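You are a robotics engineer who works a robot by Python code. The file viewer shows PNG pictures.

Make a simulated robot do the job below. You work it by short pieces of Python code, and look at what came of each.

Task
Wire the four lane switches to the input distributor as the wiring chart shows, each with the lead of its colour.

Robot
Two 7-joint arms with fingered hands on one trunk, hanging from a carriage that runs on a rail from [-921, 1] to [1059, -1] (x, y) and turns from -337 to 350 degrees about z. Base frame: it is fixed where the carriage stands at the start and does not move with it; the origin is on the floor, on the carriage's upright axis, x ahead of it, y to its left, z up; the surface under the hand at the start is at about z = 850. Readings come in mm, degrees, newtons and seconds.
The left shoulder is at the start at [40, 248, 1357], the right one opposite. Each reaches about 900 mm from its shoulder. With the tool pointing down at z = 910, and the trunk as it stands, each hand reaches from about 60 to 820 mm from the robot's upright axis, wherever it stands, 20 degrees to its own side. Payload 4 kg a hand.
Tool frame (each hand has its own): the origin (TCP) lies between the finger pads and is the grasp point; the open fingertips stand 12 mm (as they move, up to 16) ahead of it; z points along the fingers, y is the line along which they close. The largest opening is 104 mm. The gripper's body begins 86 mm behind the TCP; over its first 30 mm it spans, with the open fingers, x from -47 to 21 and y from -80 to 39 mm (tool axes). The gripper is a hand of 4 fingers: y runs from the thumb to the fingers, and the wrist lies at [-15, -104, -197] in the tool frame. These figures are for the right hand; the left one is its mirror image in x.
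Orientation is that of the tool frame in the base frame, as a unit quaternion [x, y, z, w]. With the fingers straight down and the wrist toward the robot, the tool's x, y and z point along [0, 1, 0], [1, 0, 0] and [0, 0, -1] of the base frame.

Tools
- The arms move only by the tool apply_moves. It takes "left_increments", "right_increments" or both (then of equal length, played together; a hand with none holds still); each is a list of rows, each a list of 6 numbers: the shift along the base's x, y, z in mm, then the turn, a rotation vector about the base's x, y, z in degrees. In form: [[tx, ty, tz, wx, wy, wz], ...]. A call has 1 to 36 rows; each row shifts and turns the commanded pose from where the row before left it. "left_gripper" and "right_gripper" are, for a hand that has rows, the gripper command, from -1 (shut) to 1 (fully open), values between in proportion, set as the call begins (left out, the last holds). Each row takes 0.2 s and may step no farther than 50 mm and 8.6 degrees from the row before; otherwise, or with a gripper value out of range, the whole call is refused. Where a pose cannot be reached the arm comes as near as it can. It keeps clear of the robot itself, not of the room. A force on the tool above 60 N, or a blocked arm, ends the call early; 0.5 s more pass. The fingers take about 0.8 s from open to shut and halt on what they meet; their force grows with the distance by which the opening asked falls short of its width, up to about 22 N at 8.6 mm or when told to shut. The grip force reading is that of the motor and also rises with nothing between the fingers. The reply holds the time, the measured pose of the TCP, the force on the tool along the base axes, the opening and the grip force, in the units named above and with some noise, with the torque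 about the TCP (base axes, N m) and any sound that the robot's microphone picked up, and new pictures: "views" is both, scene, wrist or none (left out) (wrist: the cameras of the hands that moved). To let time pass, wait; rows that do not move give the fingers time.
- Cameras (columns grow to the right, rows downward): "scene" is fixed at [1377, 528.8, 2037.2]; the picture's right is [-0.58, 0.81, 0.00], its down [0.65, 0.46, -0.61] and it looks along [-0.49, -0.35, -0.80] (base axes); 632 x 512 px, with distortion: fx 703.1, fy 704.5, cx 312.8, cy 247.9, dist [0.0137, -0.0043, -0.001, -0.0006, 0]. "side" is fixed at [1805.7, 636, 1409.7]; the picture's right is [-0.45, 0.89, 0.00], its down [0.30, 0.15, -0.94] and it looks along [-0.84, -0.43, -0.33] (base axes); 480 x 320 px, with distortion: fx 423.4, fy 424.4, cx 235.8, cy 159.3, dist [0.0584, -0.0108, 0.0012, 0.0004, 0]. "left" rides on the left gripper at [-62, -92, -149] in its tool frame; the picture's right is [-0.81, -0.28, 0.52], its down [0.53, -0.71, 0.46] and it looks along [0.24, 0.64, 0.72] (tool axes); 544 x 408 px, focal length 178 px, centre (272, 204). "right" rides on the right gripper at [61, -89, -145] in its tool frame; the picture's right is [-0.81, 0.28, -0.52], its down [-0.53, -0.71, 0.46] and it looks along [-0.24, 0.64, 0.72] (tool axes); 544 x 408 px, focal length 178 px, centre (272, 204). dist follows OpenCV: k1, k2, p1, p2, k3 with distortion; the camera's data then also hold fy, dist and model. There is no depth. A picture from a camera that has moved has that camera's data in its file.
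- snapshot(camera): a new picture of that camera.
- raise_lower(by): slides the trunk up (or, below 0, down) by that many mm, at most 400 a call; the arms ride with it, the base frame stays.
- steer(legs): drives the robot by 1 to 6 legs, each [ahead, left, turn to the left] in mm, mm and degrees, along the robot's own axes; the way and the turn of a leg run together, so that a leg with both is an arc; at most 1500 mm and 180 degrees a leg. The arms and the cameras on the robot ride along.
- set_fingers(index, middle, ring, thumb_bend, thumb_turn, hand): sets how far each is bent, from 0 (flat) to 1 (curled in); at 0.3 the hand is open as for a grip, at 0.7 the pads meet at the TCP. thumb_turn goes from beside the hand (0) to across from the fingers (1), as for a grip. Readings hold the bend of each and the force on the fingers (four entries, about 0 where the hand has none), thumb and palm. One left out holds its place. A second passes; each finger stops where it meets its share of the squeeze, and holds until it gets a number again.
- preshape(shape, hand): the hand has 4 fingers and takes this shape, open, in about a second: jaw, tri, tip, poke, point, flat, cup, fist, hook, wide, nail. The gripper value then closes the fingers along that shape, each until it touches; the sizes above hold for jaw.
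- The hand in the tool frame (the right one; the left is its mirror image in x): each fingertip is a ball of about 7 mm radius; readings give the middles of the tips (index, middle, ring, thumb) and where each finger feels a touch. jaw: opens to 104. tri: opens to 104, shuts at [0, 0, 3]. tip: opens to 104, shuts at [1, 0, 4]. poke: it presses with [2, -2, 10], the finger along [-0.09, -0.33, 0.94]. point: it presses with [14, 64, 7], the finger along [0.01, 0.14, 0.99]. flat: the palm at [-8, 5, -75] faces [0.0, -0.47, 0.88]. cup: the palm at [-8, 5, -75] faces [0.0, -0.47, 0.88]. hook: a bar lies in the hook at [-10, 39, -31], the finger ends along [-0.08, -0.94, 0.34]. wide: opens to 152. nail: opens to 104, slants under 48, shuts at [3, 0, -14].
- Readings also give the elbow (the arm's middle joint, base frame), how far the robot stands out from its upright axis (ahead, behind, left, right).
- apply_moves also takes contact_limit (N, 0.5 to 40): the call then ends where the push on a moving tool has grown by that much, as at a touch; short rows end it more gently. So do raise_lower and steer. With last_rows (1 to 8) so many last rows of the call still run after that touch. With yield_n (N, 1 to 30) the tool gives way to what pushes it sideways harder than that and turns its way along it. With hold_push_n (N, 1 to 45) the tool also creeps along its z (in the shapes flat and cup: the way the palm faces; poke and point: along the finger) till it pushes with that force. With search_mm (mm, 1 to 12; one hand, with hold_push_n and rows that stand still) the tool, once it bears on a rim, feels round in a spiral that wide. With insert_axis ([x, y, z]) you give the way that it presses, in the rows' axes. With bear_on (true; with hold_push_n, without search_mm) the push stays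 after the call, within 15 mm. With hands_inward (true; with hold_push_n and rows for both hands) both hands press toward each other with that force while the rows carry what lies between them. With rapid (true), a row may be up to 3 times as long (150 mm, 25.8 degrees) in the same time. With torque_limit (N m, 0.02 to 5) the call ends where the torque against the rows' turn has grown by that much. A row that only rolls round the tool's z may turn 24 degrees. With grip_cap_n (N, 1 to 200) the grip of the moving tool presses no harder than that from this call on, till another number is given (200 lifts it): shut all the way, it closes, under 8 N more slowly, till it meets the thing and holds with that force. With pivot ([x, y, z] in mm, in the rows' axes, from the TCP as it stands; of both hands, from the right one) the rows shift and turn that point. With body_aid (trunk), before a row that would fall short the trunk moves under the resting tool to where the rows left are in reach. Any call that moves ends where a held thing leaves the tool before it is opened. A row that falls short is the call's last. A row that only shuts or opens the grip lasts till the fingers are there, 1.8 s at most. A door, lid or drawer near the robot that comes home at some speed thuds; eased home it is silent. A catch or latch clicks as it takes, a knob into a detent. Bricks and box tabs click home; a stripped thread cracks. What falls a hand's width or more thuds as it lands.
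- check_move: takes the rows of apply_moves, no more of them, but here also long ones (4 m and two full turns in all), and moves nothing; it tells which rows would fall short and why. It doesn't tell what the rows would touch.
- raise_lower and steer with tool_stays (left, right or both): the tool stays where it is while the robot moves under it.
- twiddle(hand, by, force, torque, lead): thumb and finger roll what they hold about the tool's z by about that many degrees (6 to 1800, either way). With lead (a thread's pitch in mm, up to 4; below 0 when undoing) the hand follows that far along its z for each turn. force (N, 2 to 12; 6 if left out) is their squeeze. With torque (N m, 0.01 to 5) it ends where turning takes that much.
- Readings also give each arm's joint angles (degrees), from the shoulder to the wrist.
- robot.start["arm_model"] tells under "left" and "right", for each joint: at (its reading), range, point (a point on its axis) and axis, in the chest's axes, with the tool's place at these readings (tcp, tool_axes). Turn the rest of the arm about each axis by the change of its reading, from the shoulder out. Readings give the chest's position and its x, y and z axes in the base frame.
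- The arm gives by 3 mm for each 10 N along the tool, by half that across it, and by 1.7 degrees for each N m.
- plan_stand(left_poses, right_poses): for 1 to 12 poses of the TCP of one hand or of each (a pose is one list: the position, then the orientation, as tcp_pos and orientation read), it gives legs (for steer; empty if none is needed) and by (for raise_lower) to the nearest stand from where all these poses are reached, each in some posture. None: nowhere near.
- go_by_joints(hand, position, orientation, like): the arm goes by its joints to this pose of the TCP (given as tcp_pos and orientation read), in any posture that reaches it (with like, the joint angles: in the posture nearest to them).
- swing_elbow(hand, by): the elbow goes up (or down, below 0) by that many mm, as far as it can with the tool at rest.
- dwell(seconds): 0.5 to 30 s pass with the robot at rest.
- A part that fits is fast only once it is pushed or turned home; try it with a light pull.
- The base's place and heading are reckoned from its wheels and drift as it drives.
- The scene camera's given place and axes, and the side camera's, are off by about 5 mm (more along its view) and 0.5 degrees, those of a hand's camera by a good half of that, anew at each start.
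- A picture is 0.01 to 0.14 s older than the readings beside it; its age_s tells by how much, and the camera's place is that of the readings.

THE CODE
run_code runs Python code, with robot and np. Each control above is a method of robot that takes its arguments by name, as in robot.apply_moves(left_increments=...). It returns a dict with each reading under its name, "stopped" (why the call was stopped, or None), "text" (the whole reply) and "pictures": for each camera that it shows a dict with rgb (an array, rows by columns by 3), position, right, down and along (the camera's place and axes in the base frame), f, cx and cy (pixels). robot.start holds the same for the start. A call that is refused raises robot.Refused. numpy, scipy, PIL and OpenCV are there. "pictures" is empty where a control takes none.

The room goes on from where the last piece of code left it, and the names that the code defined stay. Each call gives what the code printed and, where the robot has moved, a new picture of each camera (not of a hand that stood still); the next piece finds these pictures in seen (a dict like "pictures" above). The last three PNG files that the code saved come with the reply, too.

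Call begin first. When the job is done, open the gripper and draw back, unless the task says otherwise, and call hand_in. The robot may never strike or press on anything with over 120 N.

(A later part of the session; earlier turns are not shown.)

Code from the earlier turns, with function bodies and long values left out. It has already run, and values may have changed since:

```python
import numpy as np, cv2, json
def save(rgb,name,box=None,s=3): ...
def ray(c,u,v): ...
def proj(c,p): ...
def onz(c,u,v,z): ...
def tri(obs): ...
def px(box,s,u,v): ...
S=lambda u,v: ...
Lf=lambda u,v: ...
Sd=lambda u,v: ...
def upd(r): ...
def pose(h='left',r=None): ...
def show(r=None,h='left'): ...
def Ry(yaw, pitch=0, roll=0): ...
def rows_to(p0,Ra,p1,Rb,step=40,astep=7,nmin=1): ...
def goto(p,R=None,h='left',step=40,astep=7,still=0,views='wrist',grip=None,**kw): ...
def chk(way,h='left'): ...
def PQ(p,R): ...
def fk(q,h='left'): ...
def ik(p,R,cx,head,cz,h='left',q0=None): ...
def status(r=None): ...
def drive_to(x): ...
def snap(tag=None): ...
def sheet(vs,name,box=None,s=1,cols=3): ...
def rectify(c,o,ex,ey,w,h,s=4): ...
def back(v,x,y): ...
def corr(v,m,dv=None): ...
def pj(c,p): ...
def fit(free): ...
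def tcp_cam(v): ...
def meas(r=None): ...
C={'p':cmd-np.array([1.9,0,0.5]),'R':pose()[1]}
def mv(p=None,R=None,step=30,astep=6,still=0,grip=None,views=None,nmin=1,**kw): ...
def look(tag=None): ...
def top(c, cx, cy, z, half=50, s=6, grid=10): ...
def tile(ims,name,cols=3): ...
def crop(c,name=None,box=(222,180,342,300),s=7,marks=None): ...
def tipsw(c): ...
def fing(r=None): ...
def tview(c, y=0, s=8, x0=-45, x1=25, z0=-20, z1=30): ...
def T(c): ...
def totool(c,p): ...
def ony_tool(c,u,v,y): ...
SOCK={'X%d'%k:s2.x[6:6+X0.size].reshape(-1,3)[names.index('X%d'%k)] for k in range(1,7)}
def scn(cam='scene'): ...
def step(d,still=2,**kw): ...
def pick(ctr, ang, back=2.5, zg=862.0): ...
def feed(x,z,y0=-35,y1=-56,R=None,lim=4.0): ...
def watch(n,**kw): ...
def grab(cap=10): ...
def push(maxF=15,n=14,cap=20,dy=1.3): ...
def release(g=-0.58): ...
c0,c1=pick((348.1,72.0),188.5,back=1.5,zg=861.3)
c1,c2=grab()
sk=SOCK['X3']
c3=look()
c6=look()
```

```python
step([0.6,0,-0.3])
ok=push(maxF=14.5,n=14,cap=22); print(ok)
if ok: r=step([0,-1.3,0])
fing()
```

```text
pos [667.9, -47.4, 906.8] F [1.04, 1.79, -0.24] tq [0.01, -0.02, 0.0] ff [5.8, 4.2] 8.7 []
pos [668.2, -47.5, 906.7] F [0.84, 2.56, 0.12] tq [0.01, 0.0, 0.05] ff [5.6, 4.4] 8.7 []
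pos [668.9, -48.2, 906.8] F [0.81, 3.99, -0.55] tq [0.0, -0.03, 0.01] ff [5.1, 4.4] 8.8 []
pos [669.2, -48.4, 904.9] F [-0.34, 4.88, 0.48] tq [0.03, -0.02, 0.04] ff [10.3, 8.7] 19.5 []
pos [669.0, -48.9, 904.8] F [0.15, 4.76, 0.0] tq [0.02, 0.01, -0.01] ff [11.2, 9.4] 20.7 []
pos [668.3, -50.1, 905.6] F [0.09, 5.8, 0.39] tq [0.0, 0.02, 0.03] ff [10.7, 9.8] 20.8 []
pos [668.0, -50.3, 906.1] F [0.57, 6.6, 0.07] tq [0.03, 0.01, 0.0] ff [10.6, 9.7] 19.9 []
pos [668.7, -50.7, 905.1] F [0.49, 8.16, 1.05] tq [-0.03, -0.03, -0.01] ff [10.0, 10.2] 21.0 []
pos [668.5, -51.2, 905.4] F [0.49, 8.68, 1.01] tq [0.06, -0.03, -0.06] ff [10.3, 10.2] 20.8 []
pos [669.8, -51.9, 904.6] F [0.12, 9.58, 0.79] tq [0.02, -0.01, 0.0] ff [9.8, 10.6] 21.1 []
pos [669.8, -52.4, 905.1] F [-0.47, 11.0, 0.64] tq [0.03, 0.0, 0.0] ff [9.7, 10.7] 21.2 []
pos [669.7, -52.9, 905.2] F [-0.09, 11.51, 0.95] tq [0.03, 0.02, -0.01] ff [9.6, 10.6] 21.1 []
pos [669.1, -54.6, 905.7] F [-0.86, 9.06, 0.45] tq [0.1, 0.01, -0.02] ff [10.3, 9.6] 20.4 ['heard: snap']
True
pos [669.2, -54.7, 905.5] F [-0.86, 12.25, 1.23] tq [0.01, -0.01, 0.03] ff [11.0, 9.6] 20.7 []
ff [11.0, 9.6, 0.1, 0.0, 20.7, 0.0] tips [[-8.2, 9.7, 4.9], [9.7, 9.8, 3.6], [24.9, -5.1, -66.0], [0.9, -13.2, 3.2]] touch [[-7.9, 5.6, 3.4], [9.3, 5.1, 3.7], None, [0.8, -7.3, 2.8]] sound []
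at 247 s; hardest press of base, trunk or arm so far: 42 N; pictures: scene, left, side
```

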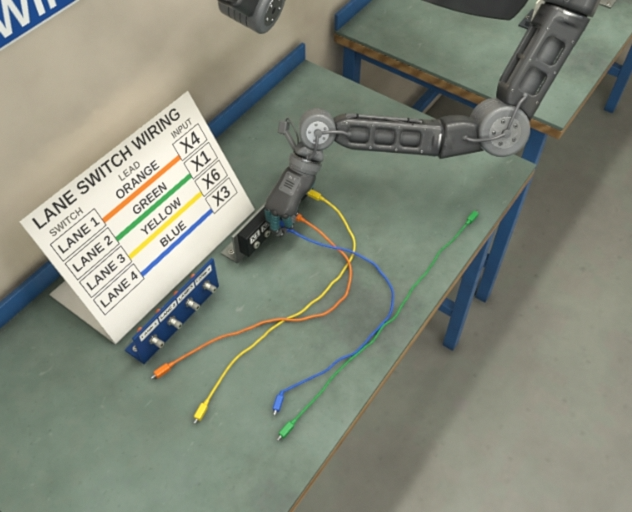

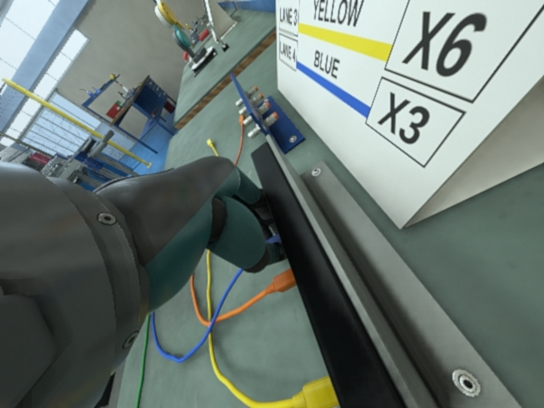

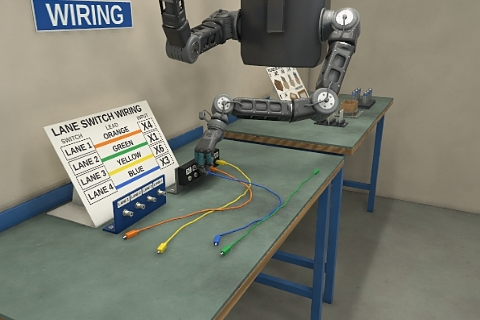

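```python
release(g=-0.62)
r=mv((710,45,955),Ry(-10)); ca=look()
r=mv((560,120,960),Ry(-50))
r=mv((430,205,930),Ry(-88))
r=mv((430,205,895),Ry(-90)); cc=look()
tile([top(ca,650,-50,899,45,7),top(cc,375,240,856,45,7)],'a.png',2)
status()
```

```text
pos [669.2, -54.4, 905.4] F [-1.12, 14.07, 1.45] tq [-0.05, -0.03, 0.0] ff [12.0, 9.9] 21.7 []
pos [669.1, -54.3, 905.5] F [-1.77, 11.89, 0.1] tq [-0.05, 0.01, -0.01] ff [11.5, 9.8] 21.6 []
pos [668.5, -55.3, 906.2] F [-0.34, 9.07, -1.24] tq [0.01, 0.0, 0.01] ff [10.8, 10.2] 20.8 []
pos [668.5, -55.0, 906.2] F [-0.85, 6.79, 0.16] tq [-0.01, 0.0, -0.1] ff [10.5, 10.4] 20.7 []
pos [668.3, -54.9, 906.1] F [-0.34, 4.49, -0.97] tq [-0.03, -0.01, -0.06] ff [7.4, 6.6] 13.6 []
pos [669.3, -54.4, 907.4] F [0.37, 1.43, -2.83] tq [-0.02, -0.05, -0.05] ff [6.2, 6.3] 12.3 []
pos [668.9, -54.1, 905.2] F [-0.54, -0.45, -2.79] tq [-0.01, 0.0, 0.0] ff [6.2, 5.7] 12.1 []
pos [668.9, -53.6, 905.4] F [-0.71, -2.75, -2.93] tq [-0.02, 0.01, -0.05] ff [5.7, 5.7] 12.3 []
pos [669.0, -54.0, 905.4] F [-0.68, -2.26, -2.89] tq [0.0, 0.02, -0.06] ff [5.6, 5.9] 12.9 []
pos [669.3, -53.7, 907.5] F [-0.37, -0.25, -0.88] tq [-0.03, 0.02, -0.02] ff [0.0, 0.0] 0.0 []
ff [0.0, 0.0, 0.0, 0.0, 0.0, 0.1] tips [[-9.2, 17.1, 3.9], [8.7, 17.3, 4.4], [24.5, -7.2, -56.2], [0.1, -18.2, 2.8]] touch None sound []
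t 256.7 stop None pos [669.4, -50.2, 918.2] q [0.705, 0.709, 0.001, -0.002] F [-0.1, 0.6, 0.0] w 18.5 gf 0.1
t 258.2 stop None pos [670.1, -33.0, 956.0] q [0.705, 0.709, 0.001, -0.003] F [-0.4, 0.7, -0.5] w 18.5 gf 0.0
base [137.3, -0.5, 5.0] chest [134.8, 0.3, 1353.0] out [806.0, 94.0, 608.0, 319.0] Relb [517.2, -226.5, 1290.0] Lelb [202.4, 541.6, 1211.8] q [23.2, 65.0, -61.3, 119.6, 82.5, -49.2, -57.6]
at 265 s; hardest press of base, trunk or arm so far: 42 N; pictures: scene, left, side, a.png
```

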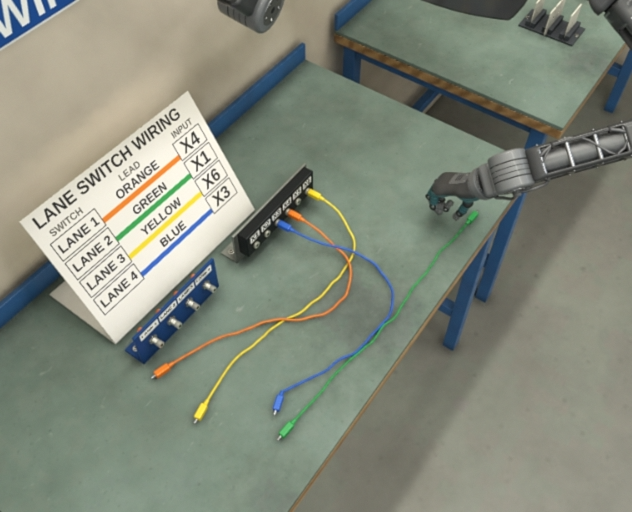

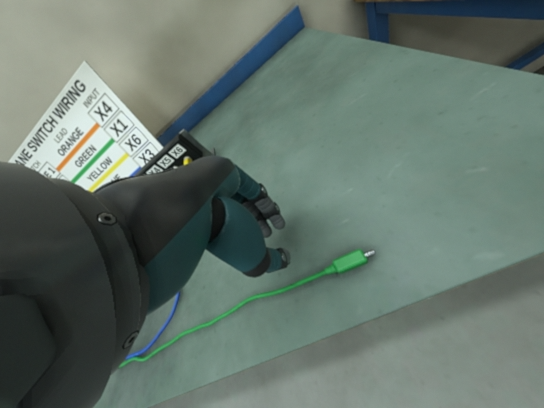

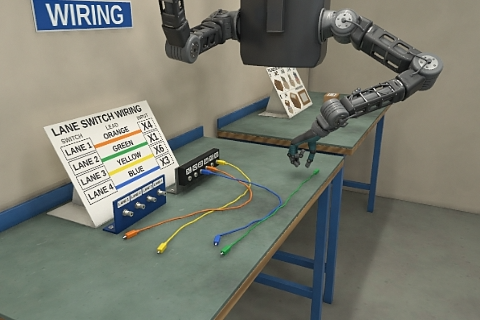

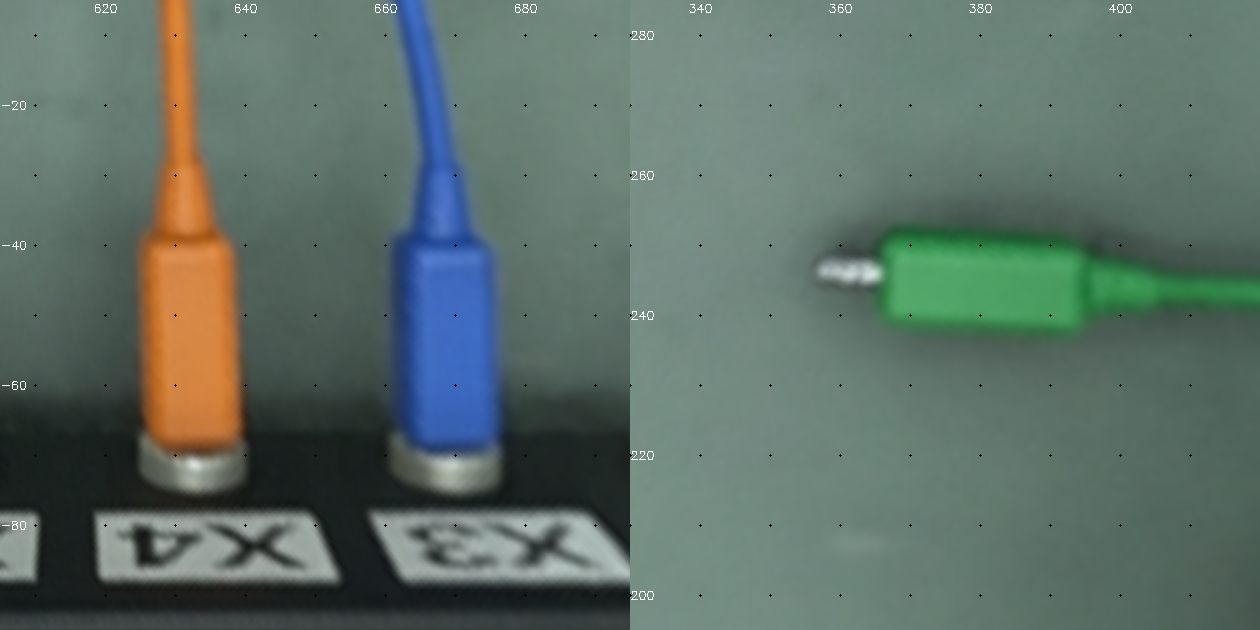

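```python
sk=SOCK['X1']
c0,c1=pick((380.4,244.2),177.3,back=2.0,zg=861.0)
c1,c2=grab()
tile([crop(c,s=10,box=(255,205,315,265)) for c in (c0,c1,c2)],'b.png',3)
mv((420,190,945),Ry(-70),step=15)
mv((510,110,970),Ry(-40),step=15,astep=5)
r=mv((640,50,975),Ry(-15),step=15,astep=5); fing()
```

```text
STOPPED stopped in row 5 (left hand): the force on the tool changed by as much as was asked; the commanded pose now lies on the row's line, as far along as the tool got
t 269.2 stop stopped in row 5 (left hand): the force on the tool changed by as much as was asked; the commanded pose now lies on the row's line, as far along as the tool got pos [381.9, 243.0, 862.7] q [1.0, -0.02, 0.003, -0.002] F [0.2, 0.0, 0.2] w 21.5 gf 0.0
ff [0.0, 0.0, 0.0, 0.1, 0.4, 0.0] tips [[-8.8, 18.8, 3.9], [9.4, 18.9, 3.9], [24.5, -7.2, -56.2], [0.2, -19.5, 2.9]] touch [None, None, None, [-4.2, -22.2, 12.5]] sound []
t 272.1 stop None pos [381.9, 243.0, 862.9] q [1.0, -0.024, -0.001, -0.001] F [-0.2, 0.0, 0.3] w 7.7 gf 10.0
ff [5.2, 4.9, 0.1, 0.0, 9.9, 0.1] tips [[-8.1, 11.1, 4.2], [9.0, 11.5, 3.8], [24.6, -5.5, -63.8], [-0.7, -12.1, 4.0]] touch [[-8.1, 6.2, 4.0], [8.8, 5.8, 3.4], None, [0.2, -7.5, 3.6]] sound []
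ff [5.3, 4.8, 0.1, 0.0, 10.0, 0.1] tips [[-8.1, 11.1, 4.2], [9.0, 11.5, 3.8], [24.3, -5.1, -64.9], [-0.7, -12.1, 4.0]] touch [[-7.9, 5.5, 3.5], [8.8, 5.6, 4.2], None, [-0.1, -6.7, 2.8]] sound []
ff [4.7, 4.9, 0.0, 0.0, 9.6, 0.1] tips [[-8.8, 11.1, 4.0], [9.0, 11.5, 3.8], [24.8, -3.6, -65.6], [-0.7, -12.1, 4.0]] touch [[-9.2, 6.0, 3.3], [9.3, 6.7, 4.1], None, [0.4, -6.1, 3.8]] sound []
at 281 s; hardest press of base, trunk or arm so far: 42 N; pictures: scene, left, side, b.png
```

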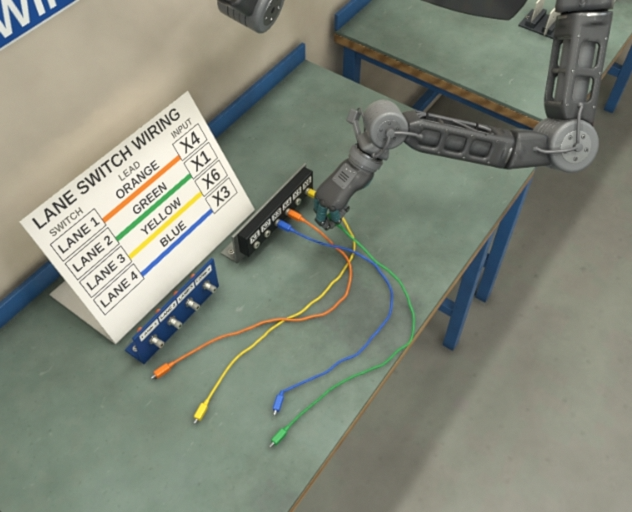

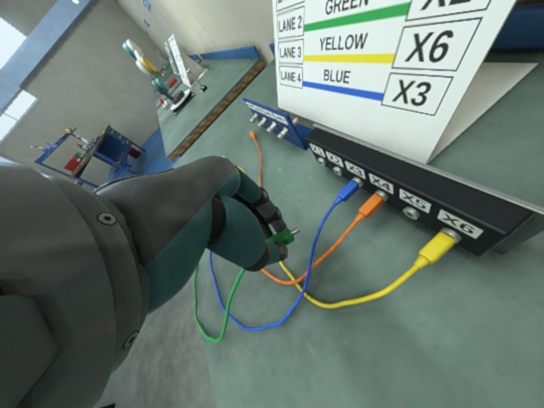

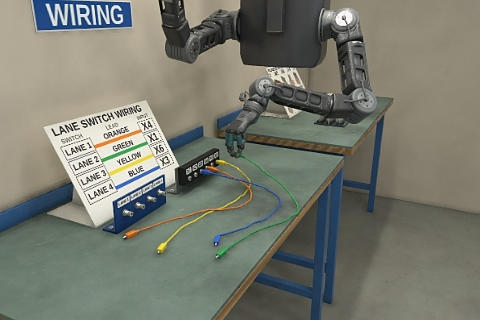

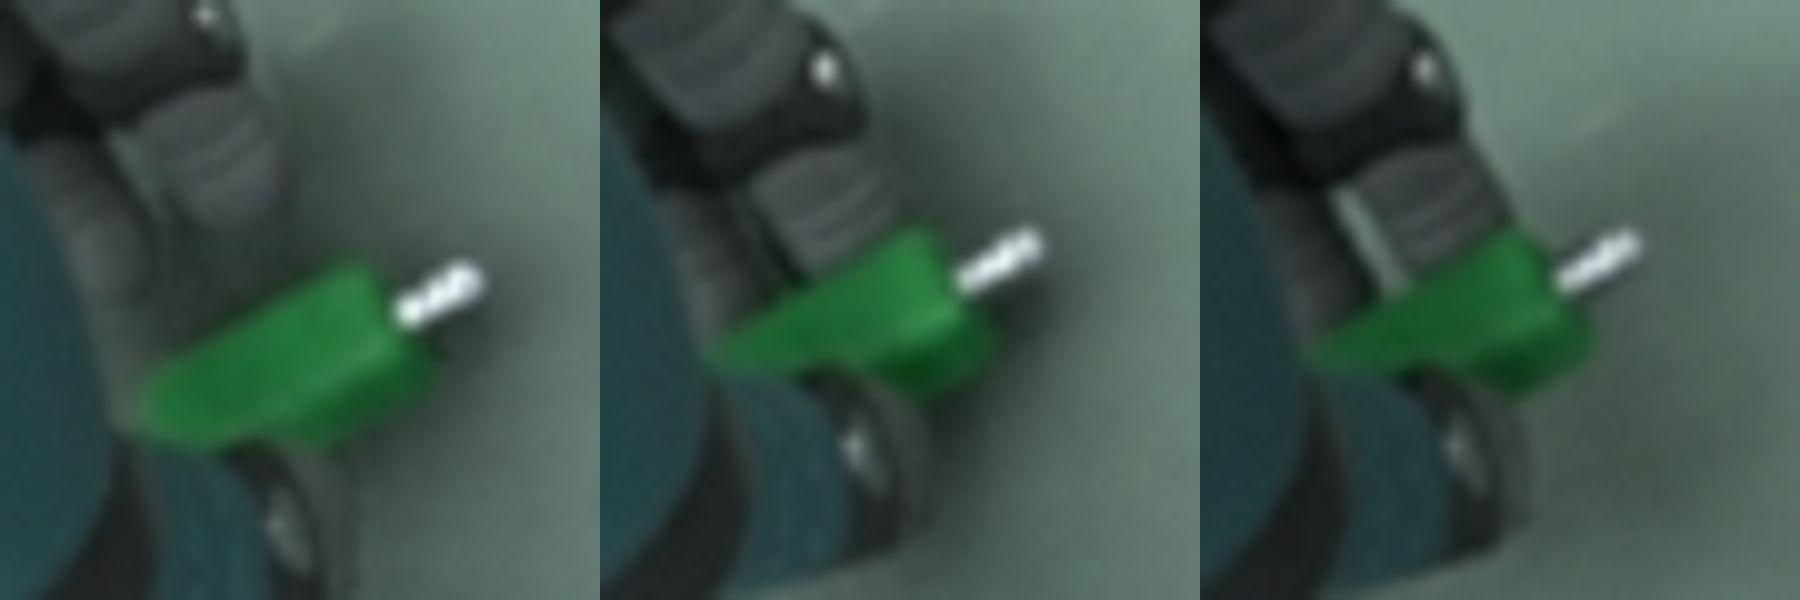

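```python
mv((670,-10,970),Ry(-5),step=12,astep=5)
mv((738.6,-15,945),Ry(0),step=12,astep=5)
r=mv((739.2,-22,905.8),Ry(0),step=8); show(); fing()
c3=look(); fing(); print(c3['p'],c3['pc'],C['p']); status()
tile([tview(c,-1.5) for c in (c1,c2,c3)],'c.png',3)
tile([crop(c3,marks=[sk,sk+[0,10,0],sk+[0,20,0],sk+[0,30,0]],s=8,box=(245,185,355,300))],'a.png',1)
```

```text
t 285.5 stop None pos [739.9, -20.2, 905.9] q [0.709, 0.705, 0.002, 0.0] F [0.1, 0.2, 0.5] w 6.9 gf 9.8
ff [4.7, 4.8, 0.1, 0.0, 9.5, 0.1] tips [[-8.8, 11.1, 4.0], [9.0, 11.5, 3.8], [24.8, -3.6, -65.6], [-0.7, -12.1, 4.0]] touch [[-9.0, 5.5, 4.1], [9.0, 6.3, 3.3], None, [-0.8, -6.5, 3.1]] sound []
ff [4.7, 4.8, 0.0, 0.0, 9.6, 0.0] tips [[-8.8, 11.1, 4.0], [9.0, 11.5, 3.8], [24.8, -3.6, -65.6], [-0.7, -12.1, 4.0]] touch [[-9.2, 5.7, 4.0], [7.9, 6.2, 3.9], None, [0.2, -6.4, 3.2]] sound []
[739.4 -20.1 905.8] [741.  -20.9 904.4] [739.2 -22.  905.8]
base [137.3, -0.5, 5.0] chest [135.9, 0.3, 1353.3] out [806.0, 94.0, 315.0, 319.0] Relb [517.2, -226.5, 1290.0] Lelb [379.8, 238.3, 1119.7] q [41.3, -1.3, -58.2, 65.7, 5.1, -66.4, 51.8]
at 286 s; hardest press of base, trunk or arm so far: 42 N; pictures: scene, left, side, c.png, a.png
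```

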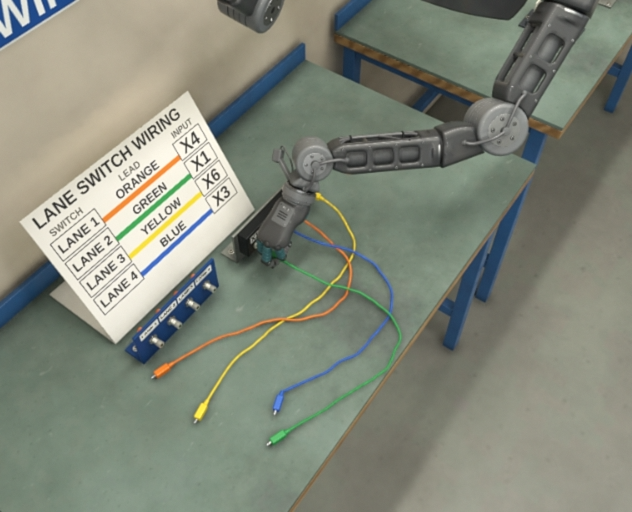

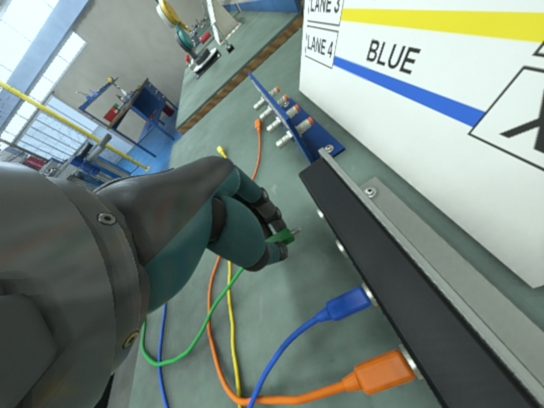

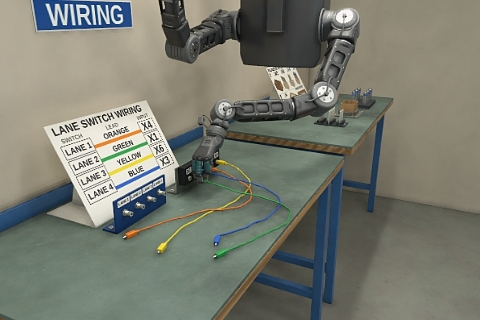

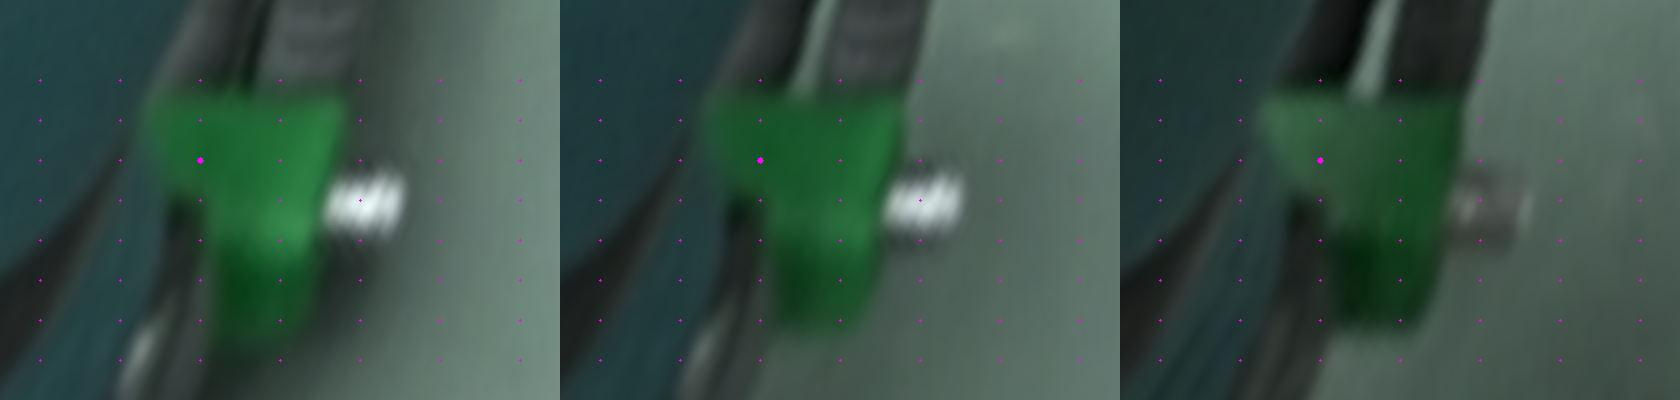

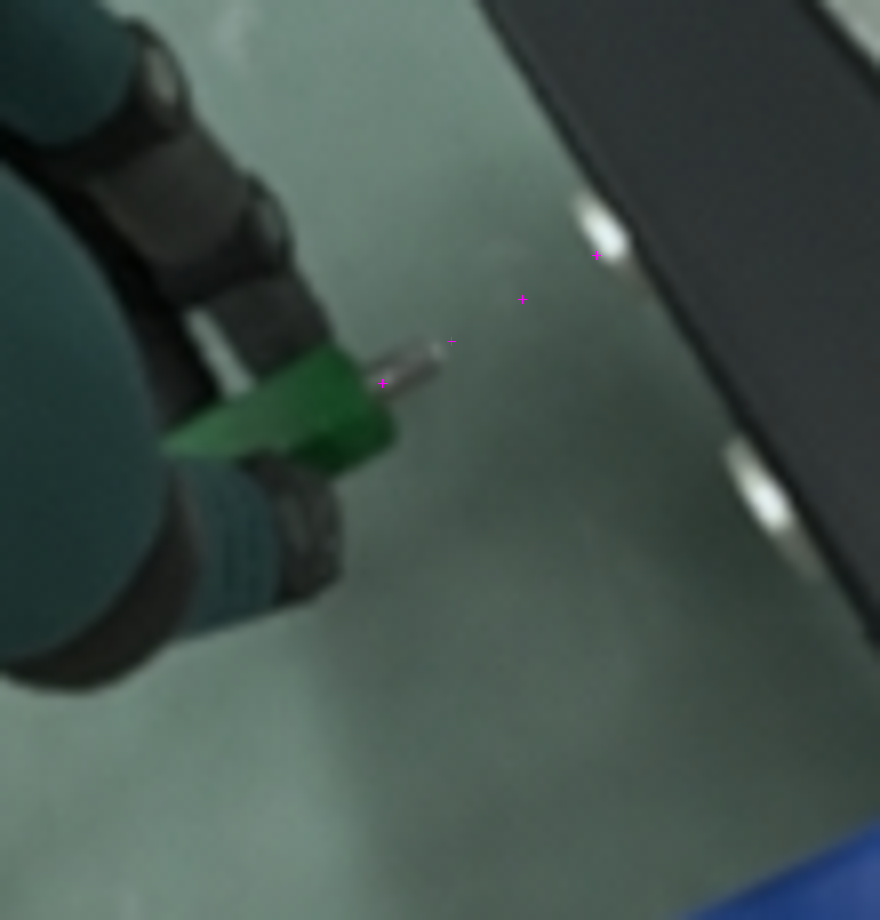

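```python
r=feed(738.9,906.7,y0=-38,y1=-58,lim=3.0)
c6=look(); print(c6['p'],c6['pc'])
tile([crop(c,s=8,box=(255,190,335,270),marks=[sk]) for c in (c3,c6)],'a.png',2)
if (c6['p'][1]+c6['pc'][1])/2<-44.8:
    ok=push(maxF=14.5,n=14,cap=22); print(ok)
    if ok: r=step([0,-1.0,0])
    fing()
```

```text
STOPPED stopped in row 13 (left hand): the force on the tool changed by as much as was asked; the commanded pose now lies on the row's line, as far along as the tool got
t 290.3 stop stopped in row 13 (left hand): the force on the tool changed by as much as was asked; the commanded pose now lies on the row's line, as far along as the tool got pos [739.6, -46.7, 906.5] q [0.709, 0.706, -0.001, -0.001] F [-0.2, 1.6, -0.3] w 5.9 gf 10.3
ff [5.7, 4.4, 0.0, 0.1, 9.0, 0.0] tips [[-8.8, 11.1, 4.0], [9.5, 11.0, 3.3], [24.8, -3.6, -65.6], [-0.7, -12.1, 4.0]] touch [[-9.2, 6.1, 4.2], [11.1, 6.1, 4.5], None, [-0.1, -6.1, 3.2]] sound []
[739.5 -46.6 906.5] [740.1 -47.  906.4]
pos [739.6, -46.8, 906.4] F [1.12, 2.34, -0.41] tq [-0.01, 0.0, 0.02] ff [5.8, 4.2] 9.1 []
pos [739.4, -47.0, 906.4] F [1.14, 2.73, 0.15] tq [0.03, 0.01, 0.02] ff [6.1, 4.3] 9.2 []
pos [740.4, -48.0, 907.2] F [0.82, 4.49, -0.33] tq [0.04, -0.03, -0.01] ff [5.5, 4.6] 9.4 []
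pos [739.9, -49.3, 905.8] F [0.55, 5.06, 0.43] tq [-0.01, 0.05, 0.02] ff [11.5, 10.2] 21.6 []
pos [740.2, -49.7, 905.4] F [-0.08, 5.16, 0.83] tq [-0.02, 0.02, -0.02] ff [11.3, 10.6] 22.1 []
pos [741.2, -48.9, 907.2] F [-0.36, 5.38, -0.08] tq [0.04, -0.04, 0.0] ff [10.9, 10.8] 22.0 []
pos [741.4, -49.4, 906.7] F [0.01, 7.55, 0.82] tq [0.01, 0.04, 0.03] ff [11.0, 10.9] 21.9 []
pos [740.5, -50.2, 906.3] F [0.71, 9.34, 0.78] tq [0.02, -0.01, 0.0] ff [10.6, 10.4] 21.5 []
pos [742.1, -51.4, 905.8] F [-1.42, 9.61, 1.37] tq [0.05, -0.02, -0.03] ff [11.1, 10.2] 22.3 []
pos [740.5, -52.3, 906.5] F [-0.63, 10.61, 0.97] tq [0.04, 0.01, -0.01] ff [10.9, 10.5] 22.4 []
pos [740.4, -52.7, 906.7] F [-0.4, 11.8, 0.92] tq [0.02, 0.02, 0.02] ff [11.1, 10.6] 22.2 []
pos [739.8, -56.1, 905.9] F [-0.12, 9.11, -0.05] tq [-0.01, 0.05, -0.02] ff [11.4, 10.1] 22.1 ['heard: snap']
True
pos [739.6, -56.3, 905.8] F [-0.25, 9.69, 0.53] tq [0.03, 0.0, 0.02] ff [11.8, 10.0] 22.0 []
ff [11.8, 10.0, 0.0, 0.1, 22.0, 0.1] tips [[-6.7, 9.9, 3.7], [10.5, 10.1, 3.7], [24.8, -3.6, -65.6], [2.5, -12.3, 2.0]] touch [[-7.3, 6.1, 4.1], [10.6, 5.7, 3.9], None, [1.6, -7.3, 3.0]] sound []
at 301 s; hardest press of base, trunk or arm so far: 42 N; pictures: scene, left, side, a.png
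```

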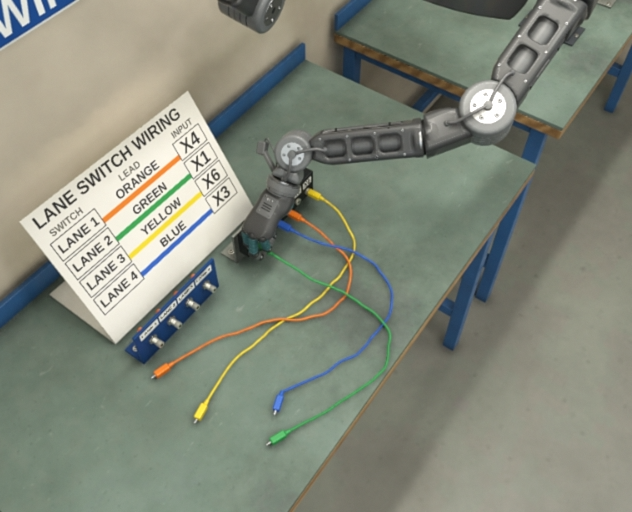

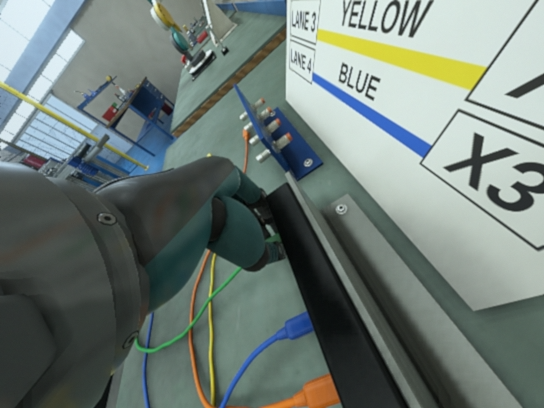

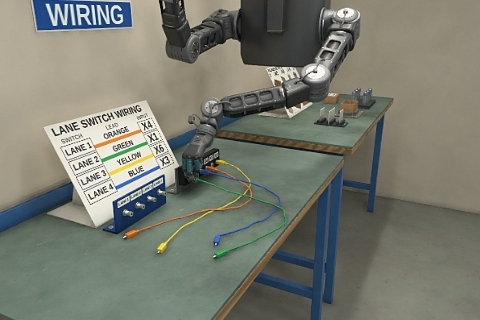

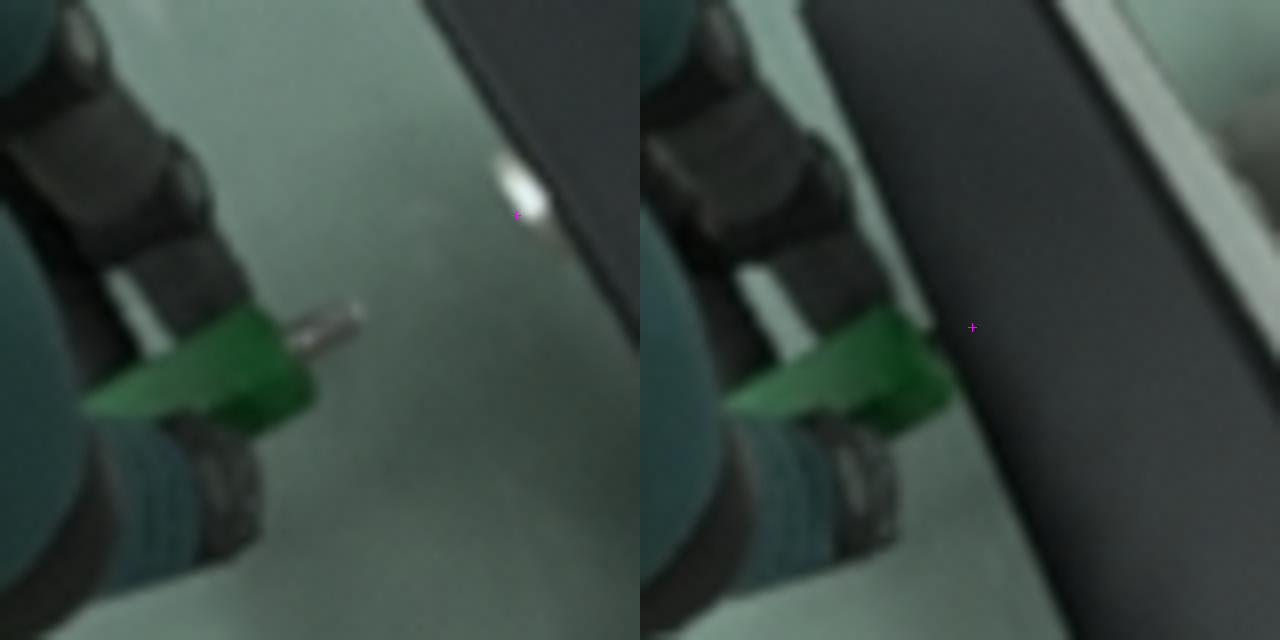

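```python
release(g=-0.58)
r=mv((770,45,965),Ry(-5)); ca=look()
tile([top(ca,705,-50,899,50,7)],'a.png',1)
sc=scn(); save(sc['rgb'],'b.png',(130,350,310,460),7)
status()
```

```text
pos [739.4, -56.3, 905.9] F [0.07, 10.13, -0.77] tq [0.02, 0.02, 0.01] ff [12.0, 9.9] 21.4 []
pos [739.5, -56.1, 906.0] F [-0.42, 7.94, -1.45] tq [0.05, 0.03, -0.01] ff [11.7, 9.6] 21.5 []
pos [739.4, -55.8, 905.9] F [0.2, 6.02, -1.15] tq [0.0, 0.0, 0.01] ff [11.5, 9.7] 21.7 []
pos [740.9, -54.7, 906.4] F [0.7, 4.47, -2.05] tq [0.02, 0.01, -0.02] ff [8.5, 7.1] 14.4 []
pos [741.0, -54.2, 906.5] F [1.22, 2.81, -1.18] tq [0.02, 0.02, -0.02] ff [7.6, 6.7] 12.8 []
pos [739.7, -56.2, 906.7] F [2.13, 1.82, -1.56] tq [0.01, -0.02, -0.04] ff [7.9, 6.9] 12.7 []
pos [739.7, -55.7, 906.8] F [1.3, -0.69, -2.39] tq [0.02, 0.0, 0.0] ff [7.4, 6.3] 12.7 []
pos [739.1, -53.2, 906.2] F [0.69, -2.09, -3.22] tq [0.03, 0.02, 0.01] ff [7.6, 6.9] 13.4 []
pos [739.2, -53.3, 906.1] F [0.61, -1.12, -3.2] tq [0.02, 0.05, 0.04] ff [7.5, 6.8] 13.6 []
pos [740.2, -53.3, 907.3] F [0.38, -0.18, -0.66] tq [0.0, -0.02, -0.02] ff [0.1, 0.1] 0.1 []
ff [0.1, 0.1, 0.0, 0.1, 0.1, 0.1] tips [[-8.4, 17.6, 3.8], [8.3, 18.9, 3.0], [25.0, -7.0, -55.1], [-0.3, -20.0, 3.0]] touch None sound []
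t 310.0 stop None pos [740.8, -49.1, 919.0] q [0.709, 0.705, -0.001, 0.0] F [-0.7, -0.1, -0.8] w 23.0 gf 0.0
t 311.5 stop None pos [738.3, -34.4, 956.5] q [0.709, 0.705, -0.001, -0.001] F [0.2, 0.5, -0.7] w 22.8 gf 0.1
base [137.3, -0.4, 5.0] chest [134.0, -0.2, 1353.4] out [806.0, 94.0, 376.0, 319.0] Relb [517.2, -226.5, 1290.0] Lelb [432.3, 331.5, 1208.7] q [61.9, 14.8, -79.7, 73.8, 33.1, -61.5, 56.5]
at 313 s; hardest press of base, trunk or arm so far: 42 N; pictures: scene, left, side, a.png, b.png
```

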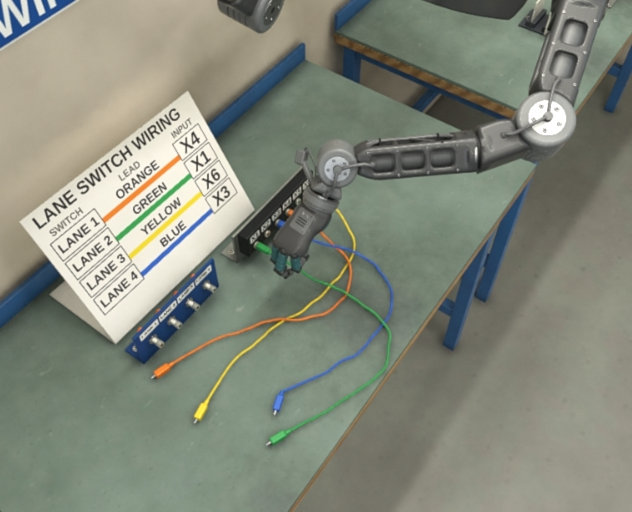

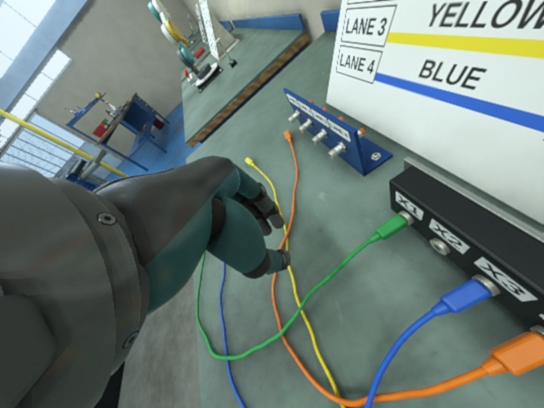

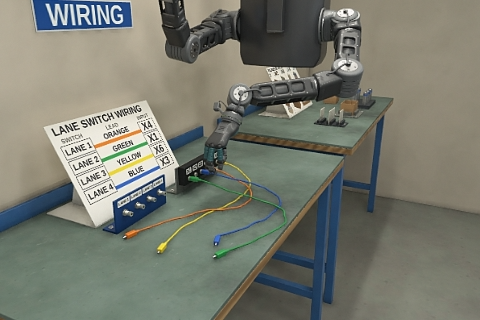

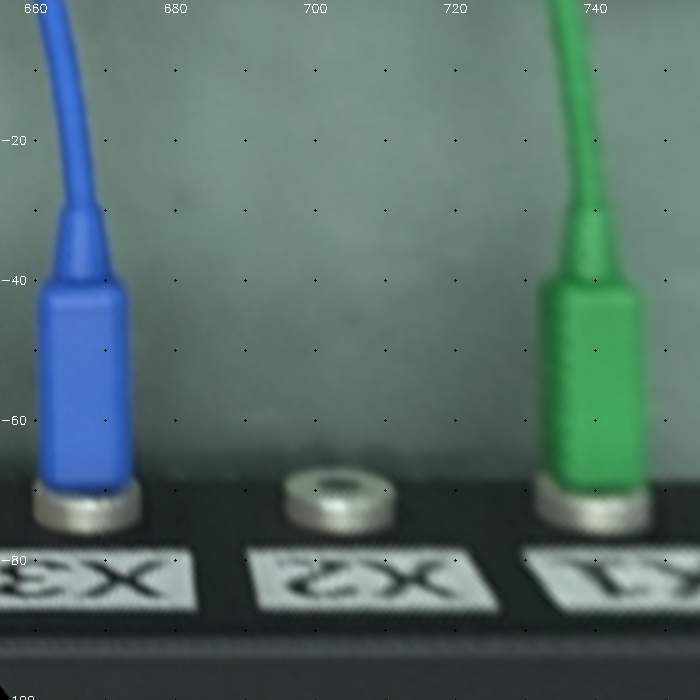

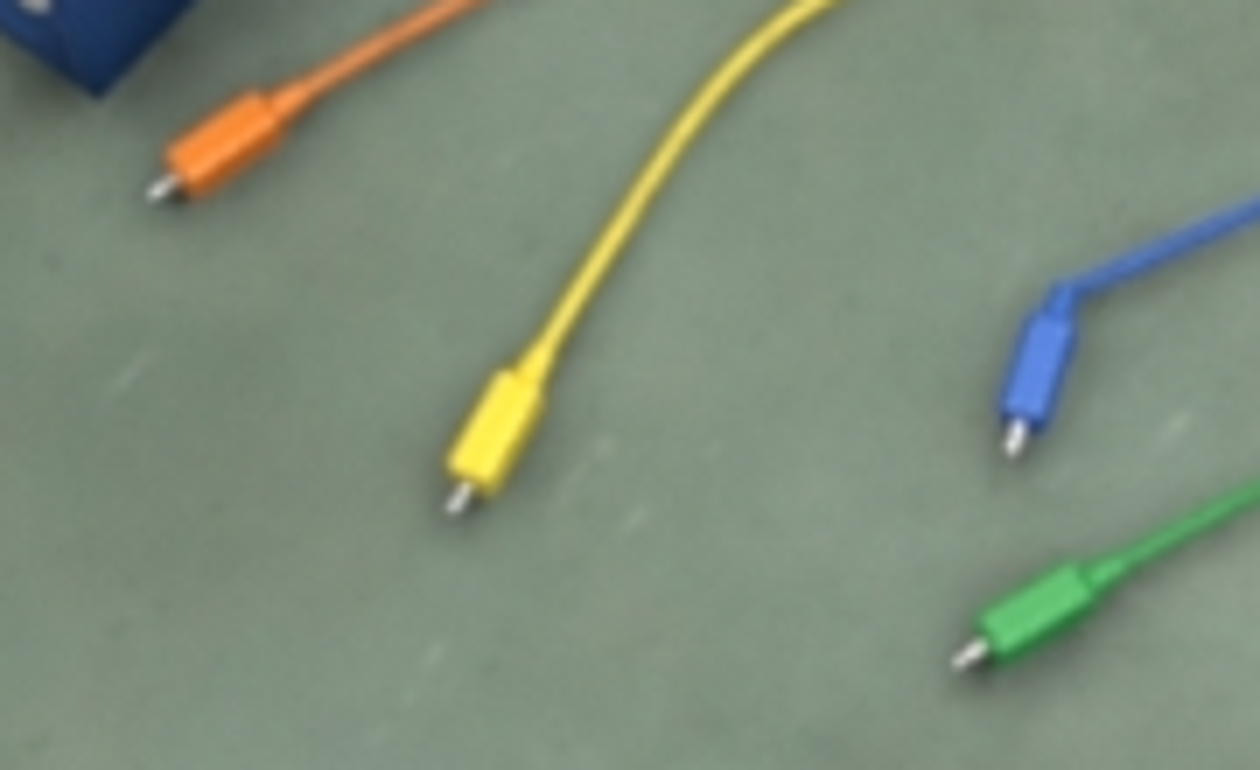

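```python
FP={}
for n,(a,b) in dict(o=((155,192),(310,92)),y=((452,508),(546,347)),b=((1012,452),(1063,290)),g=((957,662),(1125,562))).items():
    t=onz(sc,*px((130,350),7,*a),856); e=onz(sc,*px((130,350),7,*b),856); d=(t-e)/np.linalg.norm(t-e)
    ctr=t-d*24; FP[n]=(ctr,np.degrees(np.arctan2(d[1],d[0]))); print(n,ctr,FP[n][1],np.linalg.norm(t-e))
print('X4 check',proj(sc,SOCK['X4']), 'lane foot',onz(sc,*px((130,350),7,97,95),850))
Bp=[(tuple(np.round(FP[n][0][:2]))+(862,),round(FP[n][1]+90)) for n in 'oybg']+[((871,-60,905),0),((1020,-60,905),0)]
for cx,head,cz in [(600,5,1353),(680,5,1353),(680,5,1420),(760,5,1420)]:
    print(cx,head,cz)
    for p,y in Bp:
        q,e,el=ik(p,Ry(y),cx,head,cz); print('  ',np.array(p),y,q,round(e,1),el)
```

```text
o [1038.8  -55.5  856. ] -16.235136525785396 47.61099040873025
y [1059.4   55.6  856. ] 11.275756603096525 48.246652895520135
b [966.1 158.3 856. ] 20.798621795404184 46.49521654569127
g [1018.4  198.5  856. ] -22.25246062400022 48.791986551153656
X4 check [287.3 214.8] lane foot [1048.2  -97.9  850. ]
600 5 1353
   [1039.  -56.  862.] 74 [  49.1  -14.7  -89.7   56.1   28.8 -107.9  143. ] 0.0 [ 858.4  159.  1152.7]
   [1059.   56.  862.] 101 [  22.5  -19.4  -32.6   61.5  -31.9 -115.   126.5] 0.0 [ 767.6  139.9 1085.4]
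   [966. 158. 862.] 111 [  -1.8  -18.4  -19.3   92.5  -51.7 -115.   114. ] 0.0 [ 647.4  141.  1047.5]
   [1018.  199.  862.] 68 [ -1.5  -0.1 -26.8 101.3 -38.2 -97.8  83.6] 0.0 [ 638.5  238.  1027.9]
   [871 -60 905] 0 [-10.5   3.9 -62.8 115.1 -37.7 -84.4  52.3] 0.0 [ 573.5  241.5 1030.3]
   [1020  -60  905] 0 [ 32.1   8.7 -75.5  98.4  -1.8 -85.9  71.6] 0.0 [ 795.   286.  1081.4]
680 5 1353
   [1039.  -56.  862.] 74 [  10.8  -18.9  -55.6   72.8  -33.6 -114.8  118.1] 0.0 [ 782.   128.5 1062.7]
   [1059.   56.  862.] 101 [   2.9  -22.9  -29.7   80.2  -50.2 -115.   118.7] 0.0 [ 751.8  114.7 1061.7]
   [966. 158. 862.] 111 [ -16.1  -15.9  -24.3  105.7  -54.3 -115.   114.6] 0.0 [ 648.3  145.  1048.8]
   [1018.  199.  862.] 68 [-16.1   0.2 -27.2 113.7 -44.4 -96.2  83. ] 0.0 [ 635.9  232.6 1033.6]
   [871 -60 905] 0 [-22.    7.2 -67.7 119.6 -48.9 -82.7  55.4] 0.0 [ 586.2  253.2 1046.9]
   [1020  -60  905] 0 [  3.8   3.9 -62.3 108.7 -25.6 -86.3  55.1] 0.0 [ 734.5  249.  1029.1]
680 5 1420
   [1039.  -56.  862.] 74 [  20.1  -15.8  -67.6   59.6  -13.7 -108.   132.7] 0.0 [ 823.6  145.4 1138.2]
   [1059.   56.  862.] 101 [  11.2  -13.4  -40.7   67.9  -28.1 -112.5  134.5] 0.0 [ 789.6  163.9 1119.4]
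   [966. 158. 862.] 111 [ -13.4  -11.4  -24.5   94.8  -45.6 -109.7  124.3] 0.0 [ 659.3  170.3 1106.5]
   [1018.  199.  862.] 68 [-13.3   4.9 -30.  102.6 -39.4 -90.9  93.4] 0.0 [ 648.5  258.9 1098. ]
   [871 -60 905] 0 [-16.8  10.2 -69.2 109.8 -45.4 -77.7  65.5] 0.0 [ 612.8  272.6 1106.2]
   [1020  -60  905] 0 [  7.1   6.9 -66.9  99.2 -23.8 -78.6  64.4] 0.0 [ 749.2  266.2 1098.4]
760 5 1420
   [1039.  -56.  862.] 74 [  -2.2  -17.2  -56.6   72.1  -41.3 -107.6  124. ] 0.0 [ 793.8  131.2 1117.2]
   [1059.   56.  862.] 101 [  -6.4  -14.9  -37.5   82.3  -43.4 -111.7  129.7] 0.0 [ 776.8  148.8 1110.4]
   [966. 158. 862.] 111 [ -27.4   -9.7  -26.9  104.8  -49.4 -106.9  126.1] 0.0 [ 663.1  171.9 1125.4]
   [1018.  199.  862.] 68 [-26.6   7.2 -30.7 111.7 -44.5 -88.8  96.3] 0.0 [ 654.9  265.4 1118.6]
   [871 -60 905] 0 [-24.1  13.6 -75.  111.  -54.8 -78.7  72.1] 0.0 [ 649.9  287.4 1122.6]
   [1020  -60  905] 0 [ -7.4   7.9 -66.3 106.2 -36.3 -78.2  62.9] 0.0 [ 747.   265.  1095.8]
at 313 s; hardest press of base, trunk or arm so far: 42 N; pictures: none, as the robot has not moved
```

```python
mv((560,170,1000),Ry(0))
r=upd(robot.raise_lower(by=65)); status()
r=drive_to(700); print(r['stopped']); status(); show()
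C['p'],C['R']=pose()
c=look(); C['p']=(c['p']+c['pc'])/2; C['R']=c['Rc']
VP=[((1040,110,930),Ry(0)),((1020,50,910),Ry(-15)),((980,40,910),Ry(-40)),((1075,30,910),Ry(-30)),((950,30,915),Ry(-5)),((1090,60,915),Ry(0))]
chk(VP)
```

```text
base [137.2, -0.5, 5.0] chest [134.4, 0.6, 1416.6] out [806.0, 94.0, 557.0, 319.0] Relb [517.5, -225.6, 1353.7] Lelb [311.0, 505.9, 1286.2] q [52.9, 52.5, -80.2, 129.0, 24.7, -76.7, 74.4]
None
base [697.9, -4.1, 5.4] chest [698.8, -1.0, 1416.2] out [806.0, 94.0, 556.0, 319.0] Relb [1080.5, -229.2, 1355.1] Lelb [876.1, 504.0, 1286.5] q [52.9, 52.4, -80.2, 129.1, 24.8, -76.8, 74.4]
t 320.1 stop None pos [1124.7, 167.3, 1065.6] q [0.709, 0.705, 0.001, -0.002] F [0.1, -0.3, 0.7] w 22.8 gf 0.1
every row is in reach
left fingertips at the last pose, as now bent (base frame): [[1107.0, 53.0, 910.0], [1107.0, 69.0, 911.0], [1082.0, 86.0, 970.0], [1070.0, 61.0, 911.0]]
at 321 s; hardest press of base, trunk or arm so far: 42 N; pictures: scene, right, left, side
```

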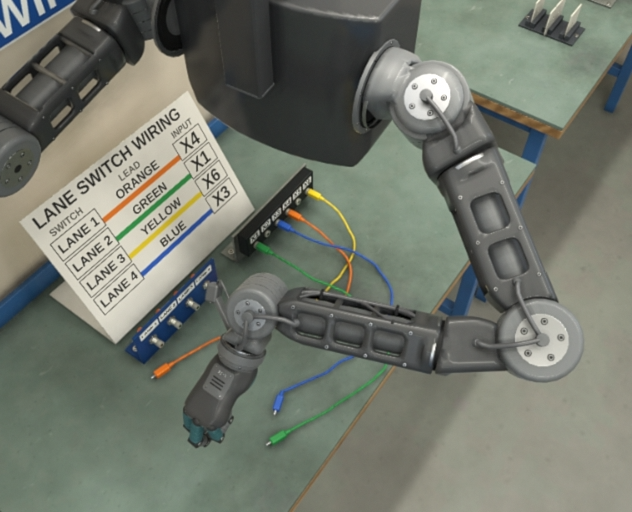

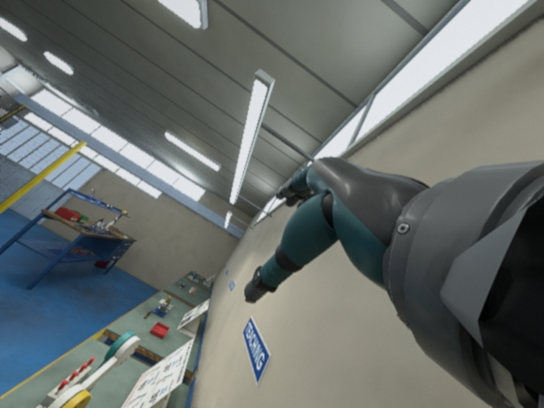

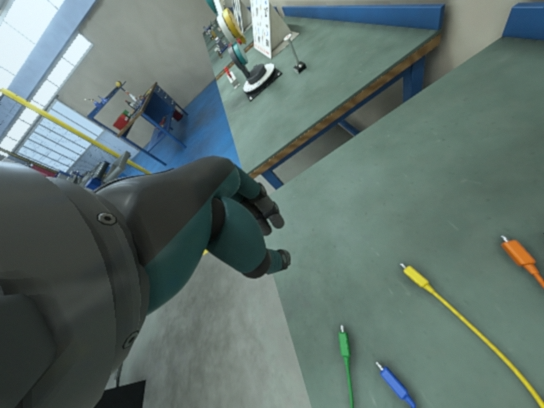

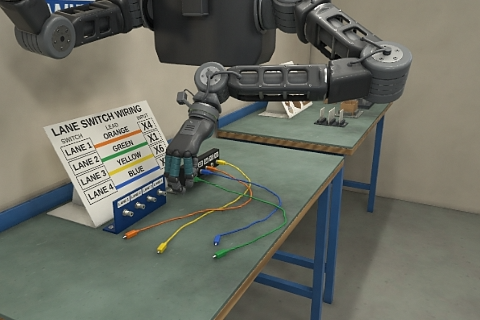

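```python
LV=[]
for p,R in VP:
    r=mv(p,R)
    if r['stopped']: break
    LV.append(look())
status()
ims=[rectify(v,(1070,-71,950),(-1,0,0),(0,0,-1),250,90,3) for v in LV]
for im in ims:
    for x in (1022,972,922,872): cv2.drawMarker(im,(int((1070-x)*3),int((950-899)*3)),(255,0,0),cv2.MARKER_CROSS,8,1)
tile(ims,'a.png',2)
sheet(LV,'b.png')
```

```text
base [698.3, -4.2, 5.4] chest [698.7, -0.1, 1415.6] out [806.0, 94.0, 447.0, 319.0] Relb [1081.6, -228.2, 1353.6] Lelb [888.0, 405.7, 1190.1] q [38.9, 30.5, -89.4, 109.1, 2.7, -75.4, 84.6]
at 332 s; hardest press of base, trunk or arm so far: 42 N; pictures: scene, left, side, a.png, b.png
```

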